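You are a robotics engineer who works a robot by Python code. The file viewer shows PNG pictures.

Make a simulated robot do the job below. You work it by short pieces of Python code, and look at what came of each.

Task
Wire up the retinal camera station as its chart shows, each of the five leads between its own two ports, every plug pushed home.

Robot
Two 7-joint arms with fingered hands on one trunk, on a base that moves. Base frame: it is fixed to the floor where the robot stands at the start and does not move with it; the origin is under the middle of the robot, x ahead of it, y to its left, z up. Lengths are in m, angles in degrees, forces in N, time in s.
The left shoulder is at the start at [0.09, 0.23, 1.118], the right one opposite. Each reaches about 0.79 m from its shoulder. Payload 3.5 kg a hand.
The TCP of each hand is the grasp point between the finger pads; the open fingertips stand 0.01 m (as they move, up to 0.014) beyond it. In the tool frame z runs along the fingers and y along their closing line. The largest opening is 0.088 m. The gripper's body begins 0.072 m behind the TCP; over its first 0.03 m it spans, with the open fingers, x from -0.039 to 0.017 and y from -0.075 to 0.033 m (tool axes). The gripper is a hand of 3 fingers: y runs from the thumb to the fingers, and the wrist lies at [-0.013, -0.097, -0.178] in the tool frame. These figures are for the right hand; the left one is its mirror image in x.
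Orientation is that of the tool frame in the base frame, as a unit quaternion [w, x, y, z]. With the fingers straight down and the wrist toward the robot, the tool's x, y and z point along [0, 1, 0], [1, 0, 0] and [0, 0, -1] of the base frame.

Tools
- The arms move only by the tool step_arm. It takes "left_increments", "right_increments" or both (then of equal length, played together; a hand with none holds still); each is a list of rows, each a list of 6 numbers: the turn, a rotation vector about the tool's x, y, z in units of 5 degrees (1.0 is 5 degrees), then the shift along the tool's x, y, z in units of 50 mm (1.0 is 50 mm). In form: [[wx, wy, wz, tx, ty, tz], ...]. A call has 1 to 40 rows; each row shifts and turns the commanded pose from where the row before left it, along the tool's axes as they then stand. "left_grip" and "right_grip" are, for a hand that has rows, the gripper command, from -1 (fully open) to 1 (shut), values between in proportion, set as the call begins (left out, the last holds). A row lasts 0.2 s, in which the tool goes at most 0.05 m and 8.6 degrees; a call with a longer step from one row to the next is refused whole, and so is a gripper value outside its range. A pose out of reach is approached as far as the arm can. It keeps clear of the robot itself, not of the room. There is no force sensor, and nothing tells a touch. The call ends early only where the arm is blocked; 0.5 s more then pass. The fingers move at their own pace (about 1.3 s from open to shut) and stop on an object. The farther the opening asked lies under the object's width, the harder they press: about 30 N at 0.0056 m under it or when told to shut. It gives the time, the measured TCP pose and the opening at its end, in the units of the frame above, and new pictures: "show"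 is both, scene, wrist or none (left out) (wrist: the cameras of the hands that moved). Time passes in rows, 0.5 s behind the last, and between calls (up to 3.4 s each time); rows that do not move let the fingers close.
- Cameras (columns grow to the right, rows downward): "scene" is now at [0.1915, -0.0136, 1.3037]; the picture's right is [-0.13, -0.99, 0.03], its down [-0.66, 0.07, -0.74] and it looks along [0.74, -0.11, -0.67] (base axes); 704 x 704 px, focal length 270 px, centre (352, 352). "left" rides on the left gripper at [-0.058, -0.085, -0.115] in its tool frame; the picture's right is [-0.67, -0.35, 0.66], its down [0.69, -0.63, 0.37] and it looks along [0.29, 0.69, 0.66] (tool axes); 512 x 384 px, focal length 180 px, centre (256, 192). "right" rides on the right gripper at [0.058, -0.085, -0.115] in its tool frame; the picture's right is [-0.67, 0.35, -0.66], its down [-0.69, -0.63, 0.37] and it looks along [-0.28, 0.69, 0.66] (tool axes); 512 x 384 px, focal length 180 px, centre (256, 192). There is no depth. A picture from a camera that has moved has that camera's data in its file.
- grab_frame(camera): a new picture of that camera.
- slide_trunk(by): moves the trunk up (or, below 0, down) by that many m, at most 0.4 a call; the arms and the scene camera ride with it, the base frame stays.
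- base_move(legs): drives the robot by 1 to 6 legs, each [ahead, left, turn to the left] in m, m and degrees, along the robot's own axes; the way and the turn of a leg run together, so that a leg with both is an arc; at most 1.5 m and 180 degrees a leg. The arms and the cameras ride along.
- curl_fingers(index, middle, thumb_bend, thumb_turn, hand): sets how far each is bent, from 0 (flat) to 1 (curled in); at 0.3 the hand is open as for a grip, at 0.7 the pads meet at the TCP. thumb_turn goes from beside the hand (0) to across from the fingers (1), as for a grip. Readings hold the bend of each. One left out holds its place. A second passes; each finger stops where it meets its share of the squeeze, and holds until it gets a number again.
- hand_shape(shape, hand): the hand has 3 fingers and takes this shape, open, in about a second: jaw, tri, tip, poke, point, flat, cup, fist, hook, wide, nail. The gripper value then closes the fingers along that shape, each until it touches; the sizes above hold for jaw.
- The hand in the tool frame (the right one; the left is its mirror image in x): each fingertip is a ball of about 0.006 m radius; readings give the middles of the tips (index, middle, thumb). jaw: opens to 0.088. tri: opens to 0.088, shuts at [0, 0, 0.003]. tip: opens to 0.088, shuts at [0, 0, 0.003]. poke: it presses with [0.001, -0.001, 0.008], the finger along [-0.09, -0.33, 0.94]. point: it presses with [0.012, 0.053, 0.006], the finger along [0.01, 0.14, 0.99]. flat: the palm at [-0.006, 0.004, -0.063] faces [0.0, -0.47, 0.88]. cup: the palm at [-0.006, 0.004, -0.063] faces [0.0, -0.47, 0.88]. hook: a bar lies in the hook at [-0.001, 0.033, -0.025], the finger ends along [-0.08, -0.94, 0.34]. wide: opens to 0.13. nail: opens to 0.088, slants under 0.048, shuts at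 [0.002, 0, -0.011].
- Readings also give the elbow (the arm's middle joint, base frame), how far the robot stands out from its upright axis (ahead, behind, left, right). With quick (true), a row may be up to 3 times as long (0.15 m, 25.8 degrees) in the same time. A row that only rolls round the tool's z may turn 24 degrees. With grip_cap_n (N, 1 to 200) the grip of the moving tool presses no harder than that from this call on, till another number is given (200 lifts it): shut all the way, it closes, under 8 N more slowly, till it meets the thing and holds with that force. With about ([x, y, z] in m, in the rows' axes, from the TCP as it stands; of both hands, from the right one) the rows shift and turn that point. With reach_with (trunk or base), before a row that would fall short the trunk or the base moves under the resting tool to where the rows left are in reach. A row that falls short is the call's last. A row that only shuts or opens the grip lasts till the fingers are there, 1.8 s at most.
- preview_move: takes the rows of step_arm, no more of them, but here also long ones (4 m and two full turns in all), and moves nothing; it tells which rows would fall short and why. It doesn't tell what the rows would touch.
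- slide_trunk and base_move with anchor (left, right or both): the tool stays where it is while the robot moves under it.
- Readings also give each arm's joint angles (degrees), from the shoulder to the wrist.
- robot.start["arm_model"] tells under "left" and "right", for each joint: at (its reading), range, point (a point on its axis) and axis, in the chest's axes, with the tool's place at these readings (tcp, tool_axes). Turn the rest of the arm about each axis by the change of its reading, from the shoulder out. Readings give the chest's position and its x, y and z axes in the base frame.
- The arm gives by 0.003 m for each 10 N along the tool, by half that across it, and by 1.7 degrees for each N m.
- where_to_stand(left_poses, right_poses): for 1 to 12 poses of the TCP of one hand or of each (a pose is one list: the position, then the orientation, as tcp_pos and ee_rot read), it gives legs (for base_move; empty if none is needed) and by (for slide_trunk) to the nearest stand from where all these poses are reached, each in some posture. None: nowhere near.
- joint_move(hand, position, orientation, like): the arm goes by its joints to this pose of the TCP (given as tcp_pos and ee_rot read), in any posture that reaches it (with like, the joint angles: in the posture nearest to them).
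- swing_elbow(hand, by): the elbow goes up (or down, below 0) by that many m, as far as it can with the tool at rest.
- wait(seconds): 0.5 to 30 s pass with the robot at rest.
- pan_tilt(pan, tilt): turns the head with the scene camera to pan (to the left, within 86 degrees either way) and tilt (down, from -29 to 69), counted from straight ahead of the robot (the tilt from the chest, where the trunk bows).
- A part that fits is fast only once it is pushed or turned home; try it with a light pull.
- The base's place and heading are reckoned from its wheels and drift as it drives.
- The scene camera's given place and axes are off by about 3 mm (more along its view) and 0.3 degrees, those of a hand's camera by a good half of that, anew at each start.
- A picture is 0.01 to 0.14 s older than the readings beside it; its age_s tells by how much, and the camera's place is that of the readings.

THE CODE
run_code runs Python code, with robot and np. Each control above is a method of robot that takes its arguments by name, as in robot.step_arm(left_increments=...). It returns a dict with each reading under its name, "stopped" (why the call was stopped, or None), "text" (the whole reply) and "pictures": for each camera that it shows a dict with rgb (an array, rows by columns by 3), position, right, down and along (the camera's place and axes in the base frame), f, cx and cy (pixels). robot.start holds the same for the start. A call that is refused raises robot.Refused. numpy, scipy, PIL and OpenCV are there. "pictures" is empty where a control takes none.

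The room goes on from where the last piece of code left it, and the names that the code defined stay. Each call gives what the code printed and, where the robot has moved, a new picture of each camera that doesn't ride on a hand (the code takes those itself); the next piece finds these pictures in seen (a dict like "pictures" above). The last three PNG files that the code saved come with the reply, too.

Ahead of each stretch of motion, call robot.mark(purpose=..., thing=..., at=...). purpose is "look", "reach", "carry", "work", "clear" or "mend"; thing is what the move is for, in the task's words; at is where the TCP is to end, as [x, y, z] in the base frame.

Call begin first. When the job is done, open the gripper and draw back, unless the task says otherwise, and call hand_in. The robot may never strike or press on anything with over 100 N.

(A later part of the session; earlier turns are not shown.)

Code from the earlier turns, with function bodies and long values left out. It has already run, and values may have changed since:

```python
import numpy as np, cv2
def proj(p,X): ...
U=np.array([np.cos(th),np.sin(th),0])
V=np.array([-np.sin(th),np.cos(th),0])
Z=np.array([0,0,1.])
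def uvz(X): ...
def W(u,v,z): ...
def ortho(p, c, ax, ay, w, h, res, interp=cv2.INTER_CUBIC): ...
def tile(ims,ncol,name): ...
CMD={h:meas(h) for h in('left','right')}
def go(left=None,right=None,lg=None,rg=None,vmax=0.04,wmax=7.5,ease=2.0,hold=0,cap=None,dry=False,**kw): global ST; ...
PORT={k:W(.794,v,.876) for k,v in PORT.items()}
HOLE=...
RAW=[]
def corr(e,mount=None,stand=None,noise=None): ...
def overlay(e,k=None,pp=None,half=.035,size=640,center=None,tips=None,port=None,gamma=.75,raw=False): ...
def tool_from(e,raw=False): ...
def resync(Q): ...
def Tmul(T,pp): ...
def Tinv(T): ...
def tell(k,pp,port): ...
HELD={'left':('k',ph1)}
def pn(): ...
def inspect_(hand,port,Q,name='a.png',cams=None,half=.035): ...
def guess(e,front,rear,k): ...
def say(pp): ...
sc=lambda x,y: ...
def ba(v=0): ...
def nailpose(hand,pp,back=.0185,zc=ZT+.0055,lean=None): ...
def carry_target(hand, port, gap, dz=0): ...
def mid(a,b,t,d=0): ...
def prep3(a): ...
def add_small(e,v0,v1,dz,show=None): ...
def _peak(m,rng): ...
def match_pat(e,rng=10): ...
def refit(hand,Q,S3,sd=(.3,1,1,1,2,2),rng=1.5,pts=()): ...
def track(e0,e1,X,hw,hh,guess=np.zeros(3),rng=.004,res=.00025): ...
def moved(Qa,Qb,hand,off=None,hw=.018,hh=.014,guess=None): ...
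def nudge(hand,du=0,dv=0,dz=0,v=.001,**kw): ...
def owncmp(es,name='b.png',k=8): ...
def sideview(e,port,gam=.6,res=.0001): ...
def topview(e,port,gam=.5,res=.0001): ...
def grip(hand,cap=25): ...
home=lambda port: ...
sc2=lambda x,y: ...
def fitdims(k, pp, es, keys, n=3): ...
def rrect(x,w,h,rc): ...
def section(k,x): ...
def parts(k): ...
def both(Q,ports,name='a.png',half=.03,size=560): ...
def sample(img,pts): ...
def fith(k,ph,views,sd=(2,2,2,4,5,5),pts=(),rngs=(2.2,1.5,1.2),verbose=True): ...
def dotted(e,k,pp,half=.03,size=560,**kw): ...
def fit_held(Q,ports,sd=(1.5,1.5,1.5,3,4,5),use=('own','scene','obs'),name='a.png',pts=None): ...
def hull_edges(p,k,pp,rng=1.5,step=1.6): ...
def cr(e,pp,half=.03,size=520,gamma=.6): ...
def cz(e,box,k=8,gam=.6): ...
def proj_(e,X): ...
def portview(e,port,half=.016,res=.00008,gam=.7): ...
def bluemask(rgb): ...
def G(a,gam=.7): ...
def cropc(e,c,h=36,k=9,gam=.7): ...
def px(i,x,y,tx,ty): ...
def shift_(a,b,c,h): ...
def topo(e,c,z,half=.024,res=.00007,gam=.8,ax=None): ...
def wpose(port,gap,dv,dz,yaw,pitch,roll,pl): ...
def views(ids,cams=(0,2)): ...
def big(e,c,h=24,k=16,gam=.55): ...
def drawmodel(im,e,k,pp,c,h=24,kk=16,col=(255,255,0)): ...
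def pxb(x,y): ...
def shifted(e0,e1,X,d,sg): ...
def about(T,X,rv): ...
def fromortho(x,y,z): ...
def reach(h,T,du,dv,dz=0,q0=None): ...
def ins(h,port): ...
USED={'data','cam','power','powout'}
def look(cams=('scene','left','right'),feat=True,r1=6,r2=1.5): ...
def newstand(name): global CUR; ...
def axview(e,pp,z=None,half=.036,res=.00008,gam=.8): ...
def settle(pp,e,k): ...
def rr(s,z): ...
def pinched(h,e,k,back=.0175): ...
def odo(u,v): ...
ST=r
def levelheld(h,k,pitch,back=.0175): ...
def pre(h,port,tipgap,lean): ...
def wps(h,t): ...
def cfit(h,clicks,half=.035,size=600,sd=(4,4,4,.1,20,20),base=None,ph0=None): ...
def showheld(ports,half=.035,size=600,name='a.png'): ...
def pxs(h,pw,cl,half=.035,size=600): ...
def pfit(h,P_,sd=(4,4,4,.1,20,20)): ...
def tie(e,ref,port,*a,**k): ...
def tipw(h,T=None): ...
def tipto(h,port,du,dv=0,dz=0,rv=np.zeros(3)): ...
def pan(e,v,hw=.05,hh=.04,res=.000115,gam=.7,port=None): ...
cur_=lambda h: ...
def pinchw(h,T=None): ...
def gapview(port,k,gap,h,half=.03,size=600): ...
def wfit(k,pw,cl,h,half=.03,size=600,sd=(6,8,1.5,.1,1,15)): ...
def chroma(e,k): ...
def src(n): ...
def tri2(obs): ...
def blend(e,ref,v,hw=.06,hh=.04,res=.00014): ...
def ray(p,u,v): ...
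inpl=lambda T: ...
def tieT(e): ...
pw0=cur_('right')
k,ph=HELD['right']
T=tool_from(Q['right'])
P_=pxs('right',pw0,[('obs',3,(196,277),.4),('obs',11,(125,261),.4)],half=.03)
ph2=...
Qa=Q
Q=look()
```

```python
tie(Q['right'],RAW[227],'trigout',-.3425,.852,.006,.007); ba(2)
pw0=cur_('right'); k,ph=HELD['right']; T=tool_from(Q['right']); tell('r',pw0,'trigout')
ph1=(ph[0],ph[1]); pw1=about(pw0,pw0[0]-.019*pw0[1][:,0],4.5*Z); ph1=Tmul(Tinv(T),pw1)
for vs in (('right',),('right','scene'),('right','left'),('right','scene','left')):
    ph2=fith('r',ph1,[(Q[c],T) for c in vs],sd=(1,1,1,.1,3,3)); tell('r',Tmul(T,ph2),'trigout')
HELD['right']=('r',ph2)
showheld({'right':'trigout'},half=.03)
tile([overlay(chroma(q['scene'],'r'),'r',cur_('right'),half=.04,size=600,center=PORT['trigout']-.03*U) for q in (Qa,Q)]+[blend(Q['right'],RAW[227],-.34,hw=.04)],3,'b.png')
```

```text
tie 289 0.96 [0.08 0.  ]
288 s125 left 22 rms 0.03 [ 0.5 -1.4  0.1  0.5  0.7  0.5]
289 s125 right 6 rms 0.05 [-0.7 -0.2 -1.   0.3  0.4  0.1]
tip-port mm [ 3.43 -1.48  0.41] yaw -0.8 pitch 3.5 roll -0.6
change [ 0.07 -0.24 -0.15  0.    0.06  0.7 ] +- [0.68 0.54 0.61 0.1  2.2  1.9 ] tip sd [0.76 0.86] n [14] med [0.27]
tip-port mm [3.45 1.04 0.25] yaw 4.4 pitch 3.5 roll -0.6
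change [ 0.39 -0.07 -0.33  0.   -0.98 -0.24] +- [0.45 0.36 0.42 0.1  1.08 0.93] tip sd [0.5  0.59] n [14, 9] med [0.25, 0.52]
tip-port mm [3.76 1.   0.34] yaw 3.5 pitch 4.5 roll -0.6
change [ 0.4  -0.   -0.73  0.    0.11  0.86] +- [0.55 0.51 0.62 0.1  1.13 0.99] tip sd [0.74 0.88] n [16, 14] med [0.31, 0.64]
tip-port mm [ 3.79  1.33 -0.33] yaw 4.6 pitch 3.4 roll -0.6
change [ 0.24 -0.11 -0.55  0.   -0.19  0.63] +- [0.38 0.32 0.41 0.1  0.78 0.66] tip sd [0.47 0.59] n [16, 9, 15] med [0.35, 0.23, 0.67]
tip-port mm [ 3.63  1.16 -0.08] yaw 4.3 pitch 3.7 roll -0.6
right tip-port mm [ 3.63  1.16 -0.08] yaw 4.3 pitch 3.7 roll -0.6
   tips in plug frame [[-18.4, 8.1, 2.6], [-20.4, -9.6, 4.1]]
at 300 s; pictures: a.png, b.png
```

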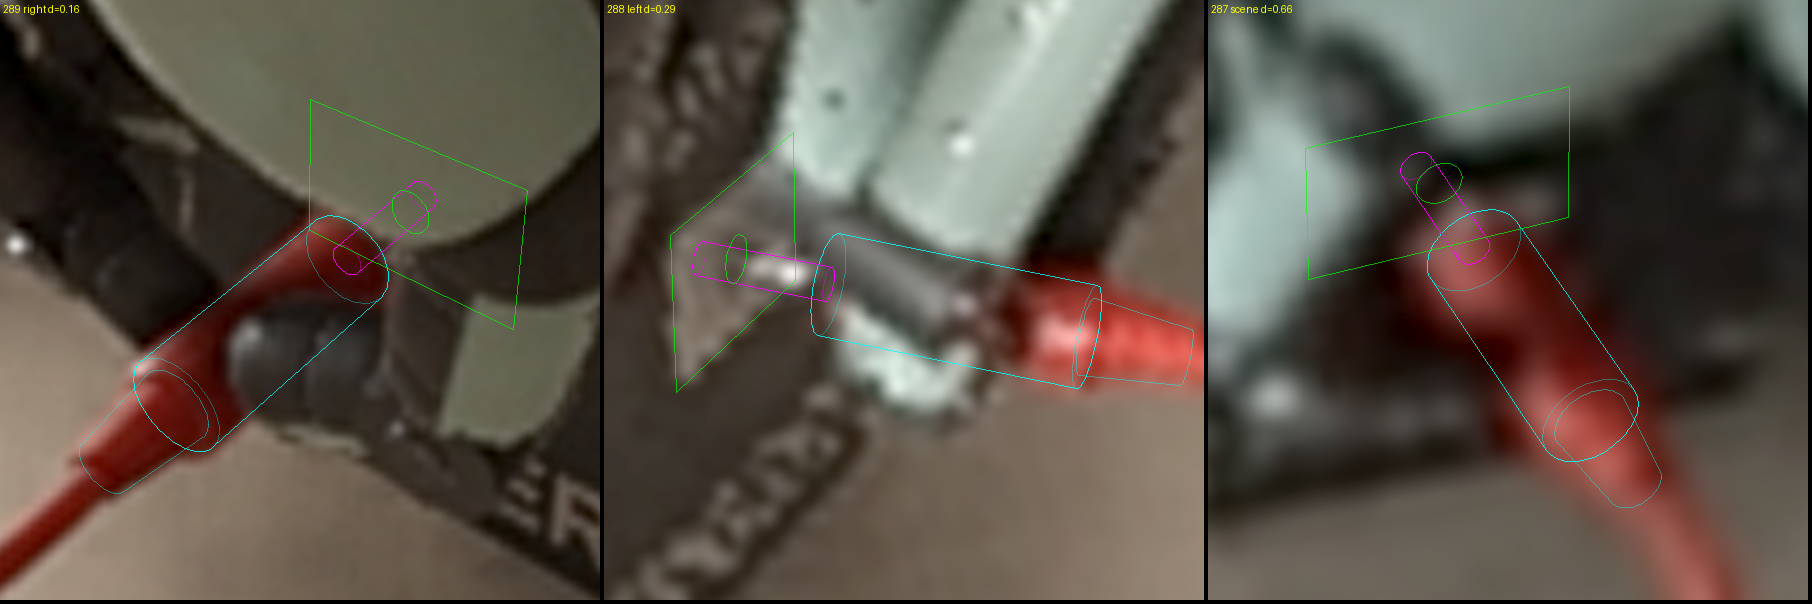

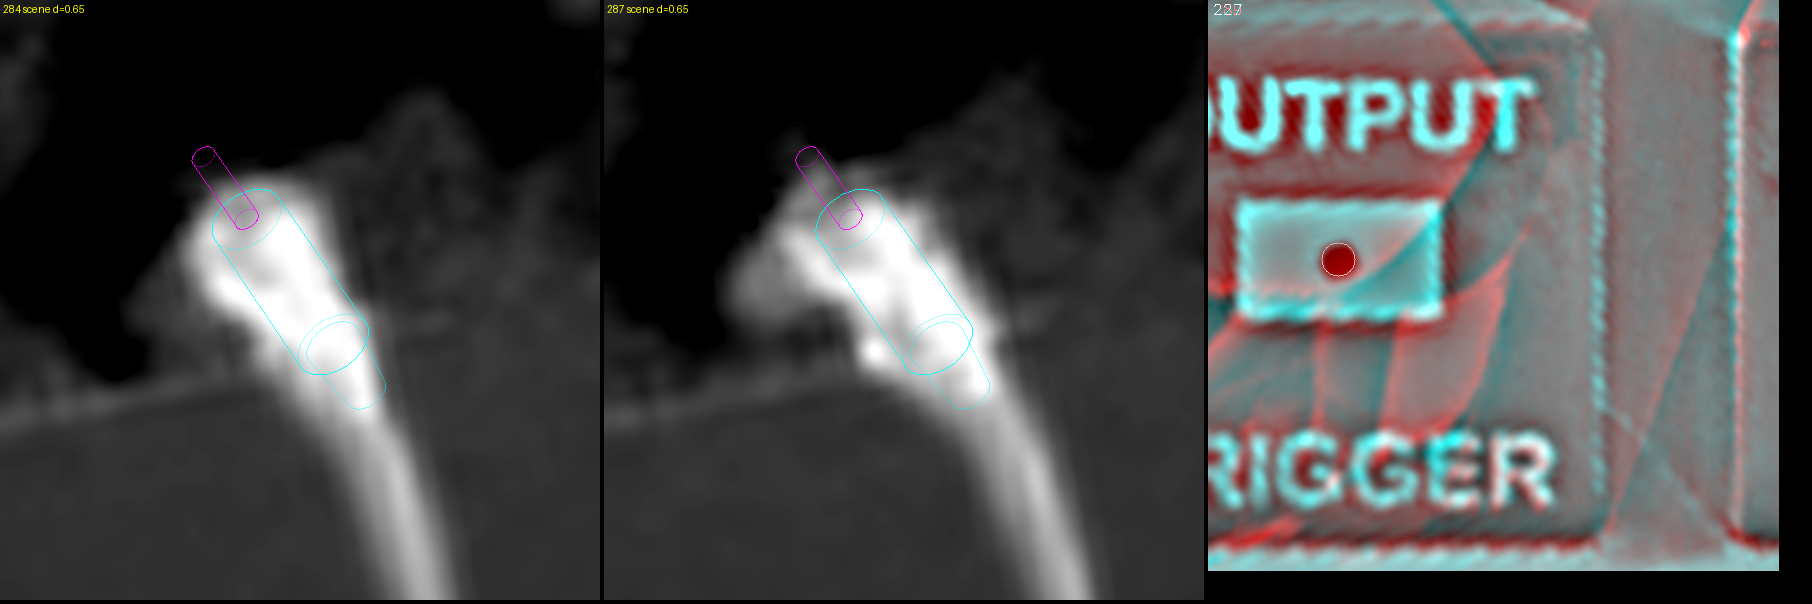

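```python
Qa=Q
p,R=CMD['right']
T2=(p+.002*U+.0016*Z+.0018*V,R)
T3=(p+.011*U+.0018*Z+.0012*V,R)
go(right=[T2,T3],rg=1,cap=25,vmax=.002,wmax=1,ease=0)
Q=look(); tie(Q['right'],RAW[227],'trigout',-.3425,.852,.006,.007); ba(2)
showheld({'right':'trigout'},half=.03)
tile(gapview('trigout','r',0,'right'),3,'b.png')
```

```text
left uvz [ 0.7563 -0.1614  0.9101] err [-0.7 -0.3  1.8] rot [ 0.1 -0.2  0.2] w 0.0235 q [ 98  26 -74  51 126 -62 -40]
right uvz [ 0.7695 -0.3152  0.875 ] err [-5.6  2.6  0.1] rot [ 0.2 -0.1  0.1] w 0.0039 q [ 82  50 -61  57 134 -74 -58]
t 301.2 stopped None
290 scene 46 0 ['printer(-0.1,-0.2)']
291 left 8 14 []
292 right 0 5 []
tie 292 0.96 [-0.98  0.45]
291 s126 left 22 rms 0.03 [ 0.2 -1.6  0.4 -0.6 -1.  -0.2]
292 s126 right 6 rms 0.07 [ 0.5 -0.5 -0.1 -0.7 -0.7 -0.2]
right tip-port mm [10.59  3.82  1.07] yaw 4.4 pitch 3.5 roll -0.5
   tips in plug frame [[-18.4, 8.1, 2.6], [-21.4, -9.5, 4.0]]
at 301 s; pictures: scene, a.png, b.png
```

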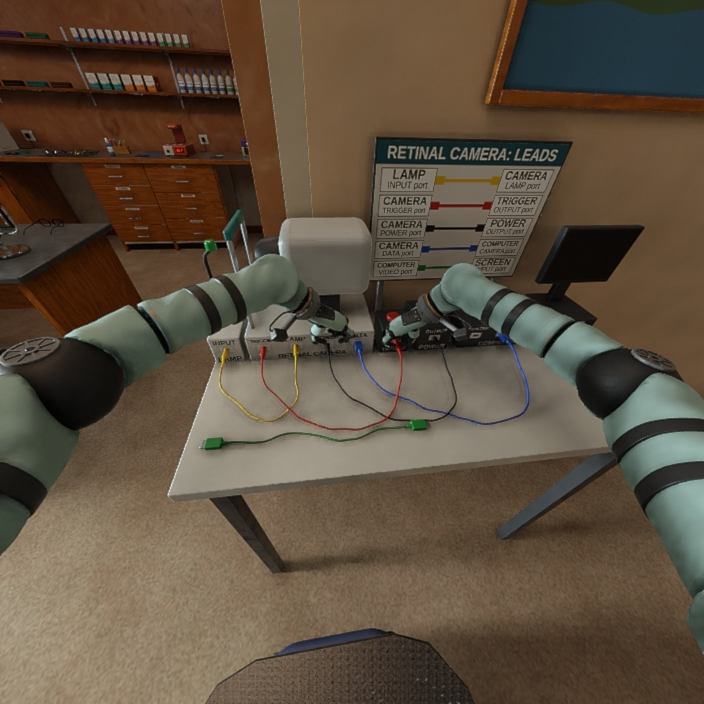

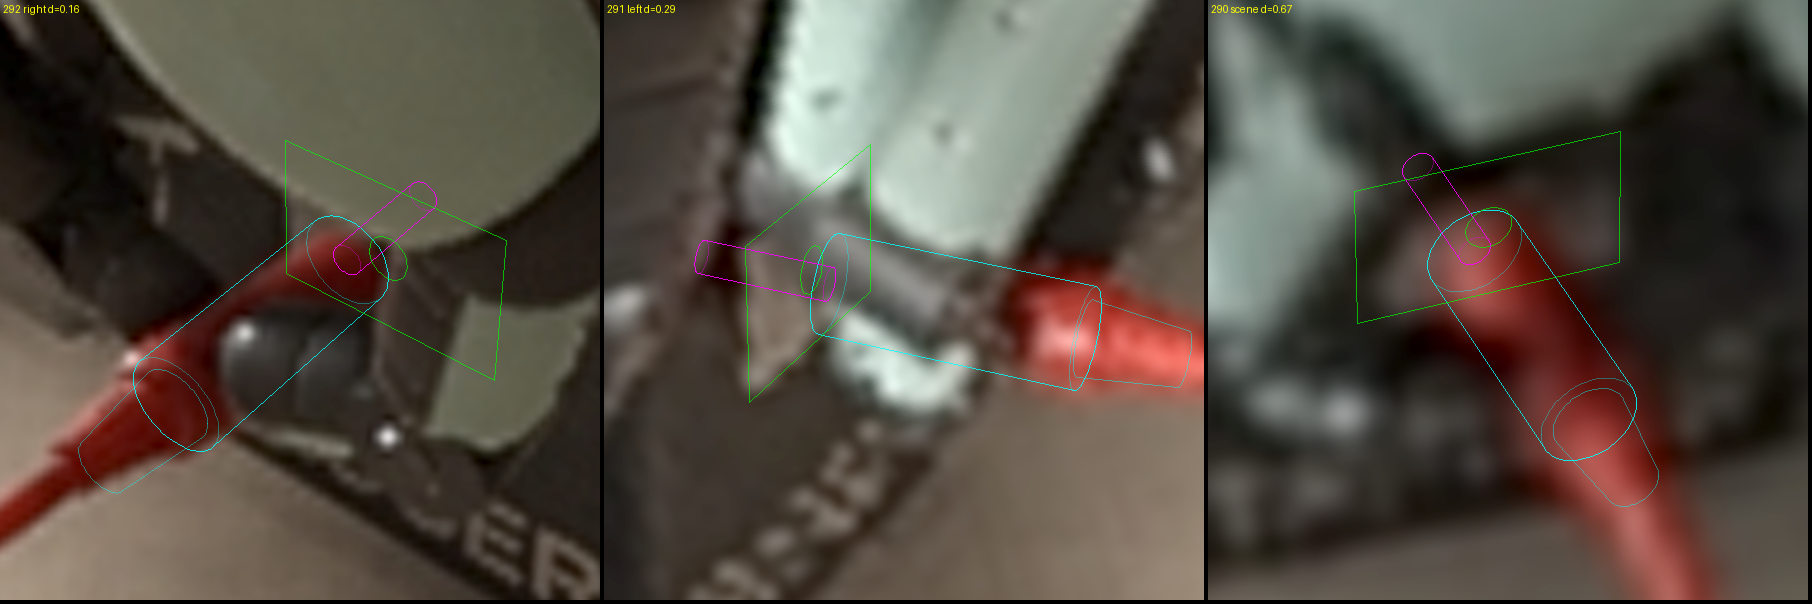

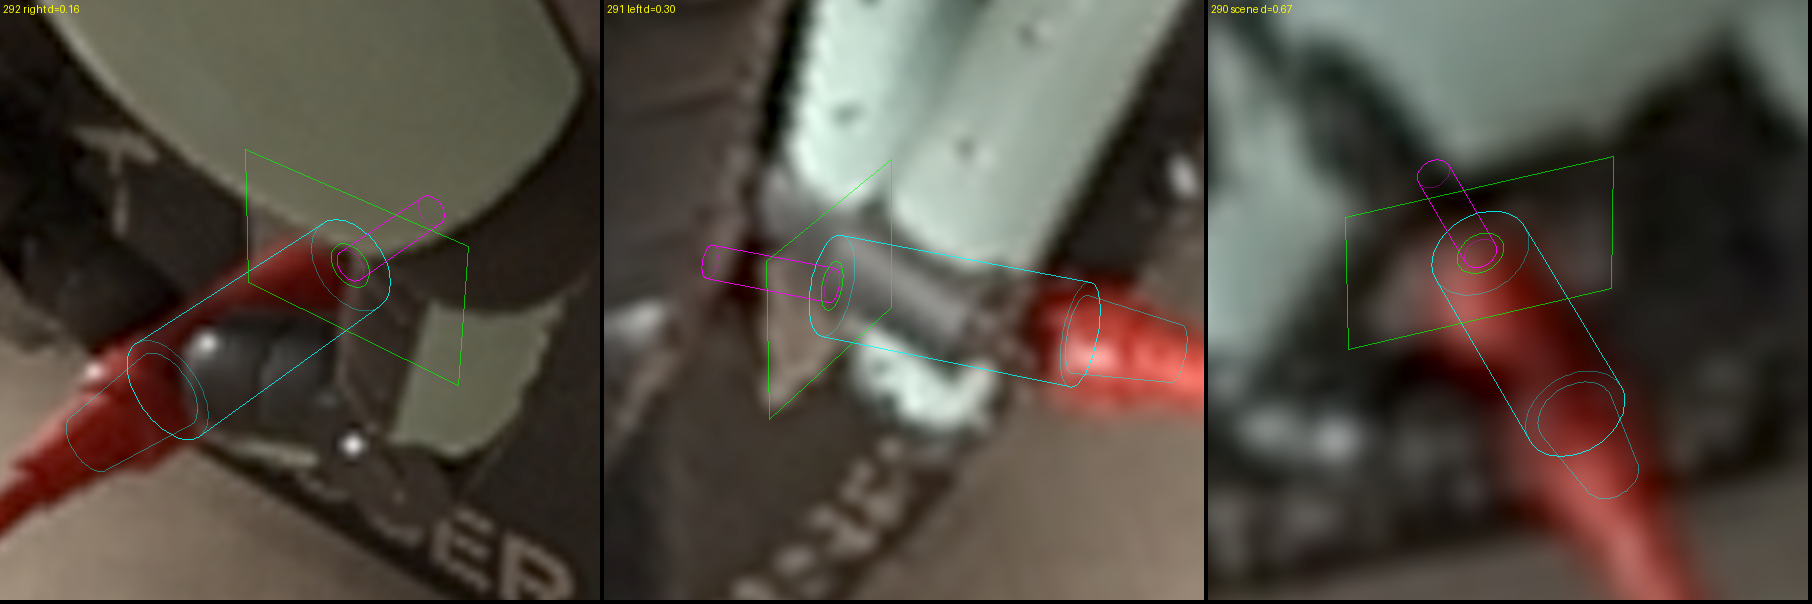

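```python
Qa=Q
nudge('right',du=.007,dv=-.001,dz=.0003,v=.002)
Q=look(); tie(Q['right'],RAW[227],'trigout',-.3425,.852,.006,.007); ba(2)
tile(gapview('trigout','r',0,'right'),3,'b.png')
print(np.round(np.array(ST['right_fingertips'])*1e3,1))
```

```text
left uvz [ 0.7563 -0.1613  0.9099] err [-0.7 -0.2  1.6] rot [ 0.1 -0.2  0.2] w 0.0235 q [ 98  26 -74  51 126 -62 -41]
right uvz [ 0.7781 -0.3174  0.8745] err [-4.   1.3 -0.7] rot [-0.1 -0.1  0.1] w 0.0035 q [ 82  48 -61  53 135 -76 -59]
t 302.1 stopped None
293 scene 46 0 ['printer(-0.1,-0.3)']
294 left 8 14 ['printer(1.0,-0.7)']
295 right 0 5 []
tie 295 0.97 [-0.22 -0.45]
294 s127 left 23 rms 0.04 [ 0.2 -1.6  0.3 -0.3 -1.4  0.1]
295 s127 right 6 rms 0.05 [ 0.4  0.2 -1.   0.2  0.  -0.3]
[[  2.8   6.6 -10.1]
 [ -6.4  -1.7 -49.1]
 [  4.4  -8.8 -12.1]]
at 302 s; pictures: scene, b.png
```

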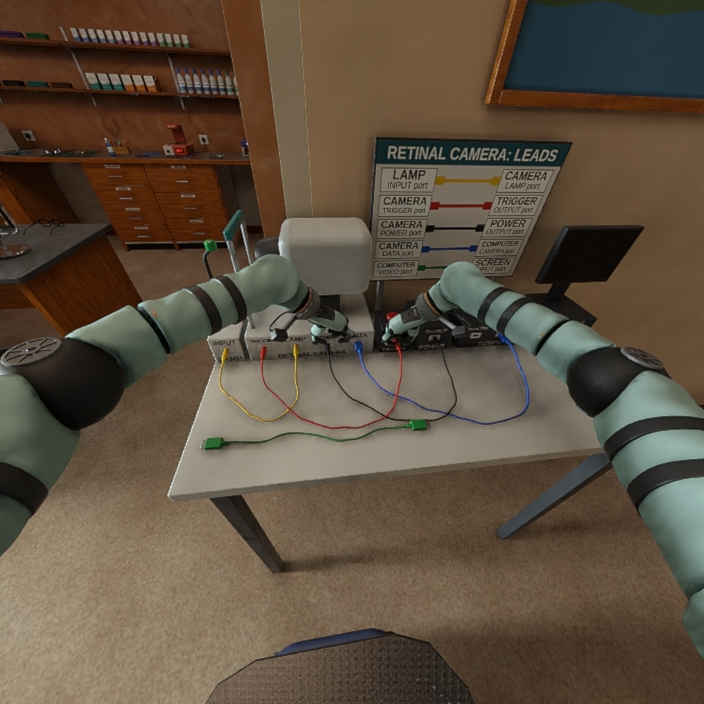

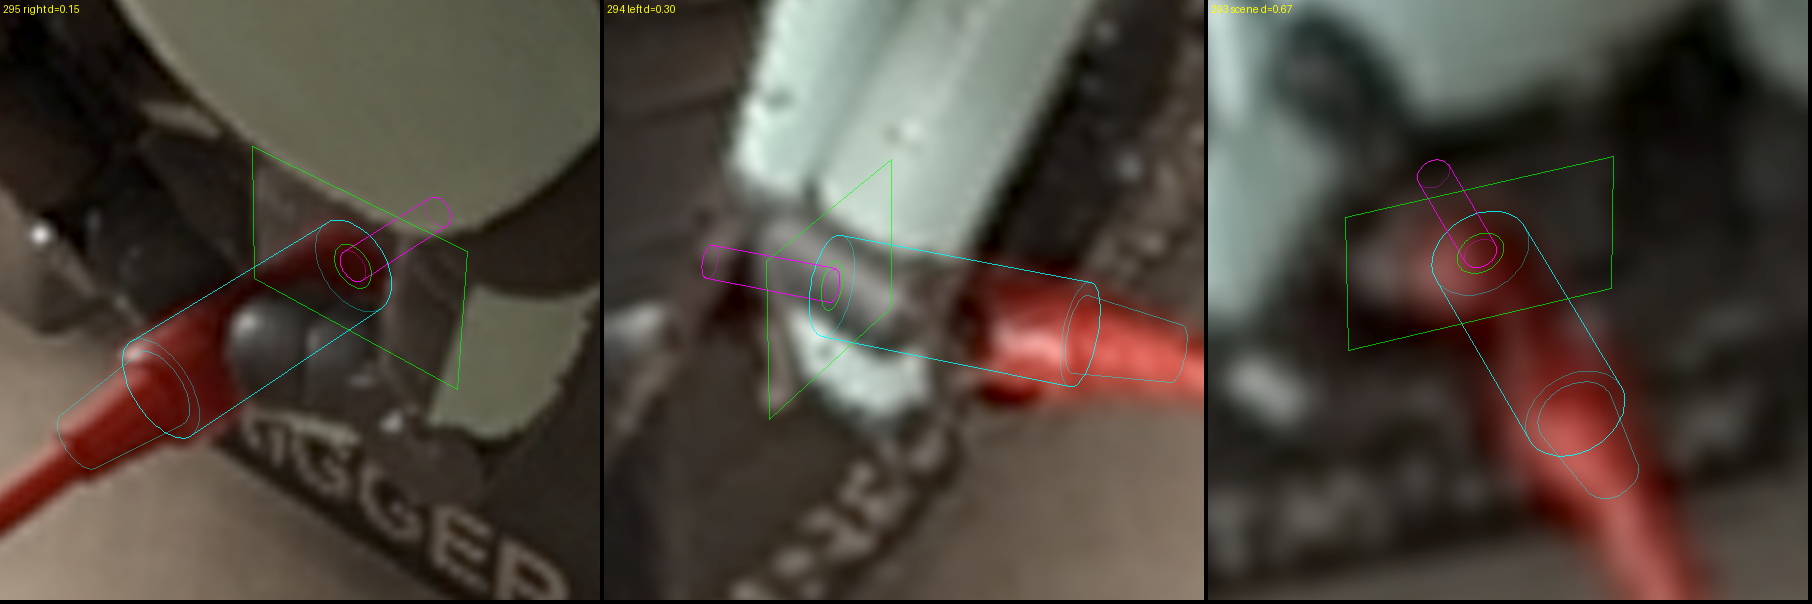

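```python
nudge('right',du=.0025,dv=-.0003,v=.0015)
Q=look(); tie(Q['right'],RAW[227],'trigout',-.3425,.852,.006,.007); ba(2); v1=gapview('trigout','r',0,'right')
nudge('right',du=-.006,dv=.0008,v=.003)
go(right=[CMD['right']],rg=1,cap=3,ease=0)
nudge('right',du=-.0045,v=.0015)
Q=look(); tie(Q['right'],RAW[227],'trigout',-.3425,.852,.006,.007); ba(2)
tile(v1+gapview('trigout','r',0,'right'),3,'b.png')
G(ortho(corr(Q['scene']),W(.64,-.33,.843),-V,-U,.94,.34,.0005)).save('a.png')
```

```text
left uvz [ 0.7544 -0.1607  0.9094] err [-2.6  0.4  1.1] rot [ 0.1 -0.2  0.2] w 0.0235 q [ 98  26 -74  50 126 -62 -41]
right uvz [ 0.7789 -0.3161  0.876 ] err [-5.7  3.   0.8] rot [-0.2 -0.2 -0.1] w 0.0035 q [ 83  47 -61  51 135 -77 -59]
t 302.7 stopped None
296 scene 46 0 ['printer(-0.2,-0.3)']
297 left 10 13 ['printer(3.0,2.2)']
298 right 0 6 []
tie 298 0.96 [-0.22 -1.2 ]
297 s128 left 24 rms 0.04 [-0.3 -0.  -0.7  0.6  1.  -0.8]
298 s128 right 7 rms 0.06 [-0.6 -0.8 -0.4 -0.   0.2 -0.2]
left uvz [ 0.7575 -0.1595  0.9089] err [0.5 1.6 0.6] rot [-0.  -0.1  0.1] w 0.0235 q [ 98  26 -74  51 126 -62 -40]
right uvz [ 0.7765 -0.3175  0.8751] err [-2.1  0.8 -0.1] rot [ 0.1  0.1 -0.3] w 0.0033 q [ 82  49 -61  54 134 -75 -58]
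t 303.8 stopped None
left uvz [ 0.757  -0.1594  0.9093] err [-0.   1.7  1. ] rot [ 0.1 -0.2  0.2] w 0.0235 q [ 98  26 -74  51 126 -62 -40]
right uvz [ 0.7766 -0.3182  0.8751] err [-2.   0.1 -0.1] rot [ 0.1  0.1 -0.4] w 0.0042 q [ 82  49 -61  54 134 -75 -58]
t 304.5 stopped None
left uvz [ 0.7576 -0.1595  0.9088] err [0.6 1.6 0.5] rot [-0.  -0.1  0.1] w 0.0235 q [ 98  26 -74  51 126 -62 -40]
right uvz [ 0.7738 -0.3175  0.8755] err [-0.3  0.7  0.3] rot [ 0.1  0.1 -0.4] w 0.0054 q [ 82  50 -61  56 134 -75 -57]
t 305.6 stopped None
299 scene 46 0 ['printer(-0.0,-0.3)']
300 left 9 13 []
301 right 0 5 []
tie 301 0.97 [0.37 0.15]
300 s131 left 22 rms 0.03 [ 0.8 -0.5  0.4  0.8  1.2  0.9]
301 s131 right 6 rms 0.04 [ 0.1  0.6 -0.2  0.2 -0.2 -0. ]
at 306 s; pictures: scene, b.png, a.png
```

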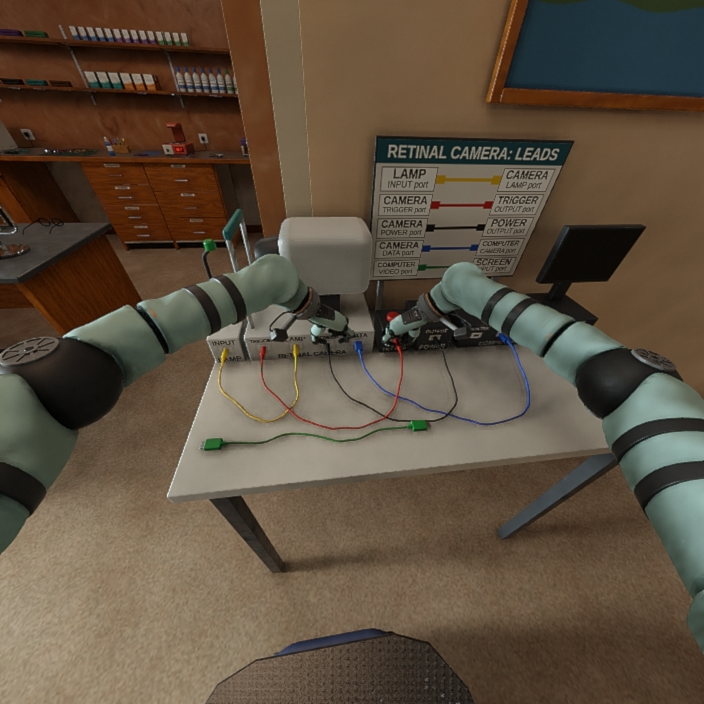

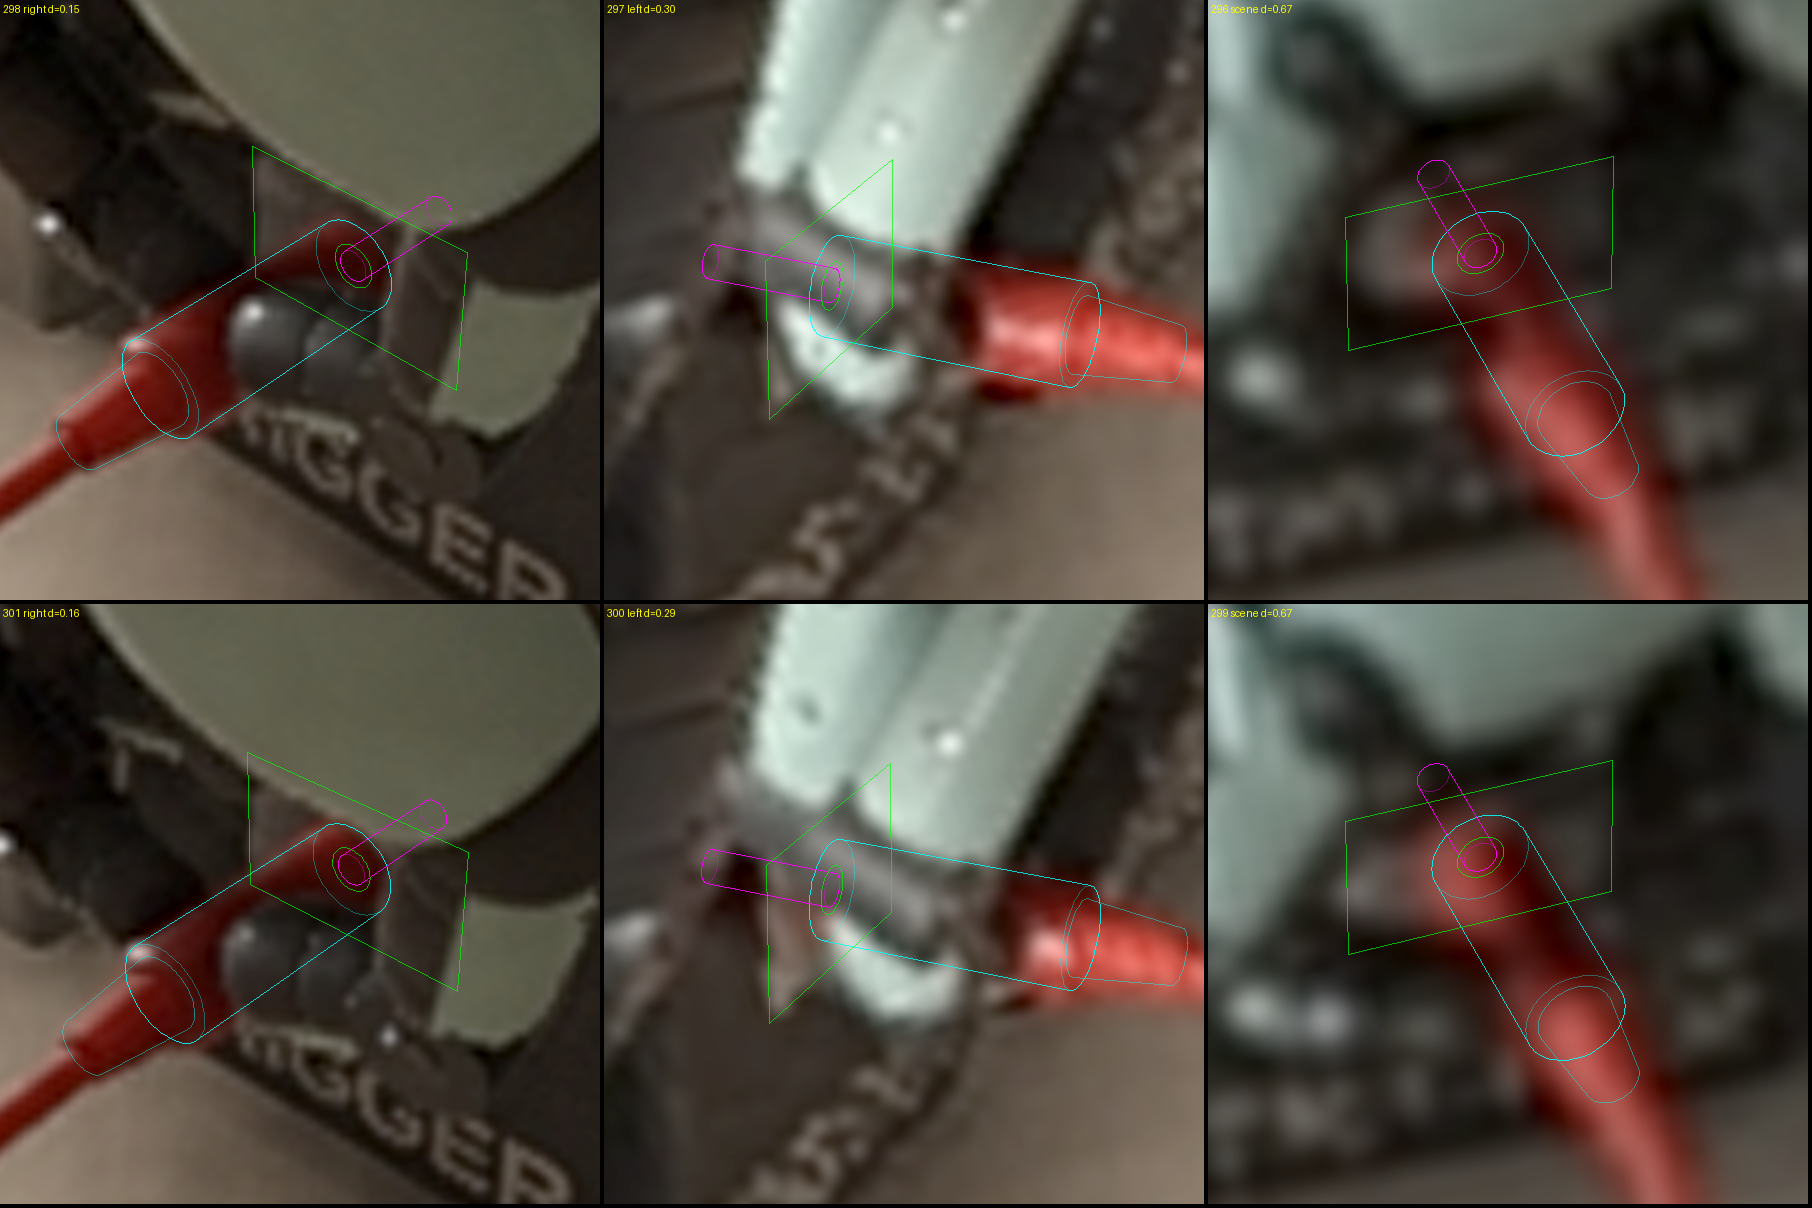

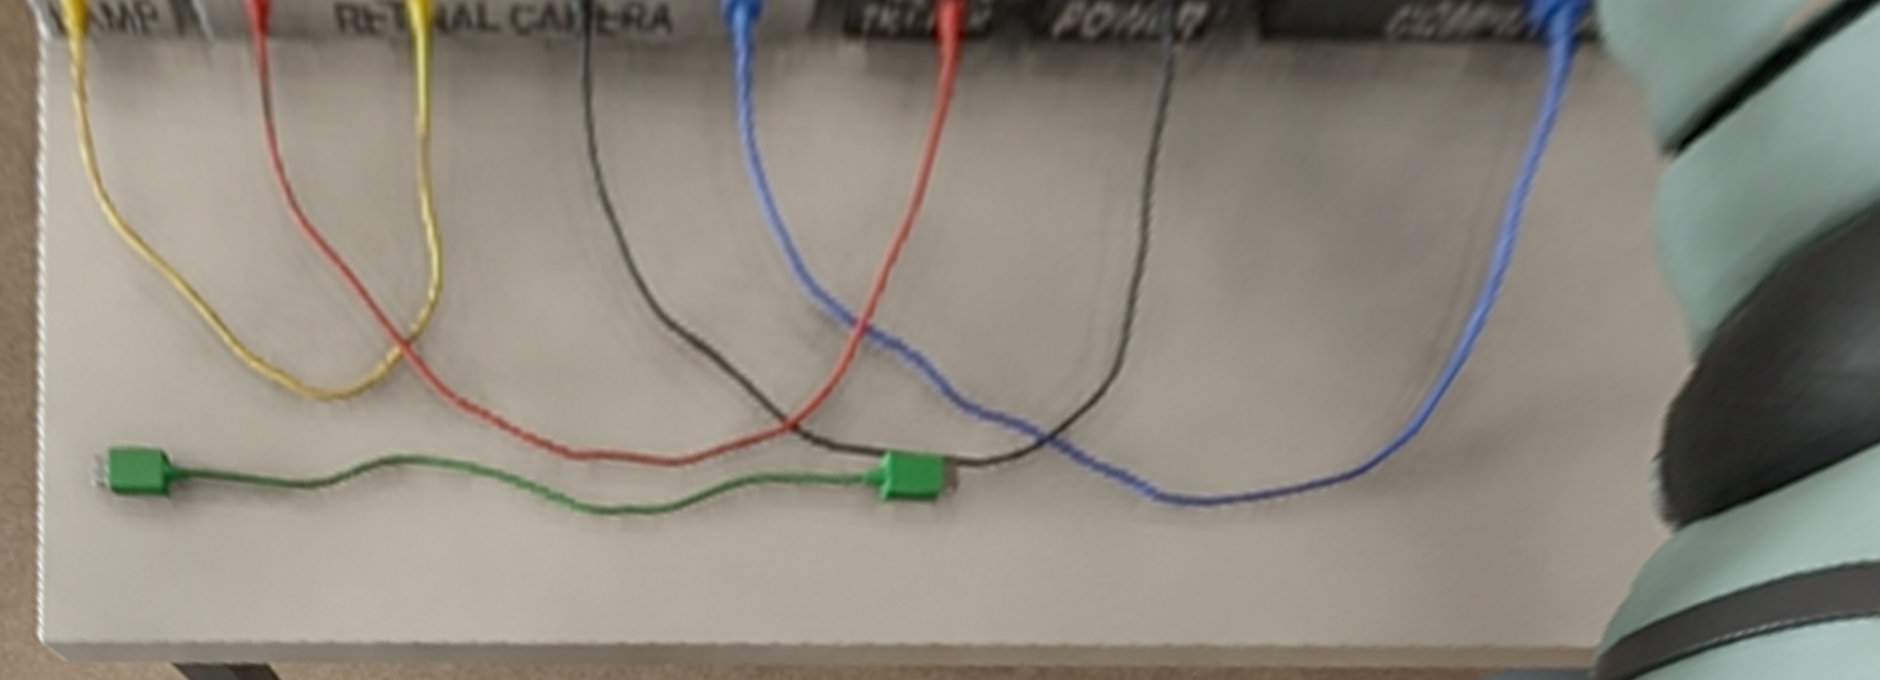

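```python
USED.add('trigout'); HELD.clear(); resync(Q)
print(HOLE)
e=Q['scene']
gL=guess(e,(203,445),(221,443.5),'g'); gR=guess(e,(427,425),(411,426),'g'); say(gL); say(gR)
def near(X,n=6,cams=('left','right'),lo=0,facing=None):
    o=[]
    for i,e in enumerate(RAW):
        if e['cam'] in cams and i>=lo:
            p=corr(e); d=X-p['position']; z=d@p['along']
            if z>0:
                q=proj(p,X)
                if 15<q[0]<497 and 15<q[1]<369: o.append((round(float(z/p['f']*1e3*(z/np.linalg.norm(d))**0*np.linalg.norm(d)/z*(z/np.linalg.norm(d))),2),i,uvz(p['position']).round(2).tolist()))
    return sorted(o)[:n]
for nm,X in (('gL',gL[0]),('gR',gR[0]),('video',PORT['video']),('screen',PORT['screen'])): print(nm,near(X,14))
```

```text
left cmd moved by [ 0.8  0.7 -0.2] [-0.04  0.03 -0.03]
right cmd moved by [ 0.1 -0.1 -0.1] [-0.1   0.13 -0.28]
{'lampin': (0.005,), 'trig': (0.005,), 'lamp': (0.005,), 'power': (0.007,), 'data': (0.0138, 0.006), 'trigout': (0.005,), 'powout': (0.007,), 'printer': (0.0138, 0.006), 'cam': (0.0138, 0.006), 'video': (0.0158, 0.006), 'screen': (0.0158, 0.006)}
front [0.5734 0.0858 0.845 ] heading 89.1 pitch 0.0 roll 0.0
front [ 0.5698 -0.3287  0.845 ] heading -92.2 pitch 0.0 roll 0.0
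gL [(1.15, 173, [0.67, -0.16, 0.97]), (1.21, 169, [0.46, -0.02, 1.01]), (1.23, 225, [0.66, -0.16, 1.02]), (1.54, 265, [0.67, -0.24, 1.01]), (1.55, 240, [0.67, -0.24, 1.01]), (1.55, 243, [0.67, -0.24, 1.01]), (1.55, 244, [0.67, -0.24, 1.01]), (1.55, 247, [0.67, -0.24, 1.01]), (1.55, 250, [0.67, -0.24, 1.01]), (1.55, 253, [0.67, -0.24, 1.01]), (1.55, 256, [0.67, -0.24, 1.01]), (1.55, 259, [0.67, -0.24, 1.01]), (1.55, 262, [0.67, -0.25, 1.01]), (1.65, 268, [0.62, -0.28, 1.03])]
gR [(0.45, 230, [0.5, -0.27, 0.93]), (0.45, 233, [0.5, -0.27, 0.93]), (0.51, 236, [0.5, -0.27, 0.95]), (0.53, 227, [0.5, -0.27, 0.96]), (0.66, 160, [0.46, -0.33, 0.93]), (0.66, 163, [0.46, -0.33, 0.93]), (0.76, 157, [0.45, -0.33, 0.96]), (0.88, 166, [0.47, -0.33, 1.01]), (0.97, 90, [0.68, -0.5, 1.02]), (0.97, 93, [0.68, -0.5, 1.02]), (0.97, 96, [0.68, -0.5, 1.02]), (0.98, 79, [0.68, -0.5, 1.02]), (0.98, 84, [0.68, -0.5, 1.02]), (0.98, 87, [0.68, -0.5, 1.02])]
video [(0.59, 146, [0.69, -0.68, 0.97]), (0.6, 143, [0.69, -0.68, 0.97]), (0.6, 149, [0.68, -0.68, 0.97]), (0.61, 137, [0.68, -0.68, 0.97]), (0.61, 140, [0.68, -0.68, 0.97]), (0.62, 134, [0.68, -0.68, 0.97]), (0.63, 113, [0.67, -0.67, 0.97]), (0.64, 116, [0.67, -0.67, 0.97]), (0.64, 119, [0.67, -0.67, 0.97]), (0.64, 122, [0.67, -0.67, 0.97]), (0.64, 125, [0.67, -0.67, 0.97]), (0.64, 131, [0.67, -0.67, 0.97]), (0.65, 128, [0.67, -0.67, 0.97]), (0.66, 110, [0.67, -0.67, 0.98])]
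screen [(1.01, 103, [0.58, -0.79, 0.95]), (1.21, 22, [0.63, -0.58, 0.96]), (1.21, 24, [0.63, -0.58, 0.96]), (1.27, 100, [0.57, -0.69, 0.93]), (1.3, 18, [0.63, -0.58, 0.99]), (1.36, 99, [0.57, -0.68, 0.96]), (1.52, 20, [0.62, -0.58, 1.04]), (1.81, 8, [0.61, -0.61, 1.1]), (1.81, 17, [0.61, -0.61, 1.1]), (1.97, 161, [0.48, -0.56, 0.93]), (1.98, 164, [0.47, -0.56, 0.93]), (2.1, 158, [0.46, -0.56, 0.96]), (2.23, 167, [0.47, -0.56, 1.01]), (2.63, 277, [0.48, -0.36, 0.93])]
at 306 s; pictures: none, as the robot has not moved
```

```python
tile([pan(RAW[i],-.6685,.022,.016,.00007) for i in (146,113,152)]+[pan(RAW[i],-.7987,.022,.016,.00007) for i in (103,22,100)]+[pan(RAW[i],-.6685,.022,.016,.00007) for i in (103,100,22)],3,'a.png')
tile([overlay(RAW[i],'g',gR,half=.028,size=600) for i in (230,227,160)]+[overlay(RAW[i],'g',gR,half=.028,size=600,raw=True) for i in (87,166,271)]+[overlay(RAW[i],'g',gL,half=.028,size=600) for i in (169,224,225)],3,'b.png')
```

```text
at 306 s; pictures: a.png, b.png
```

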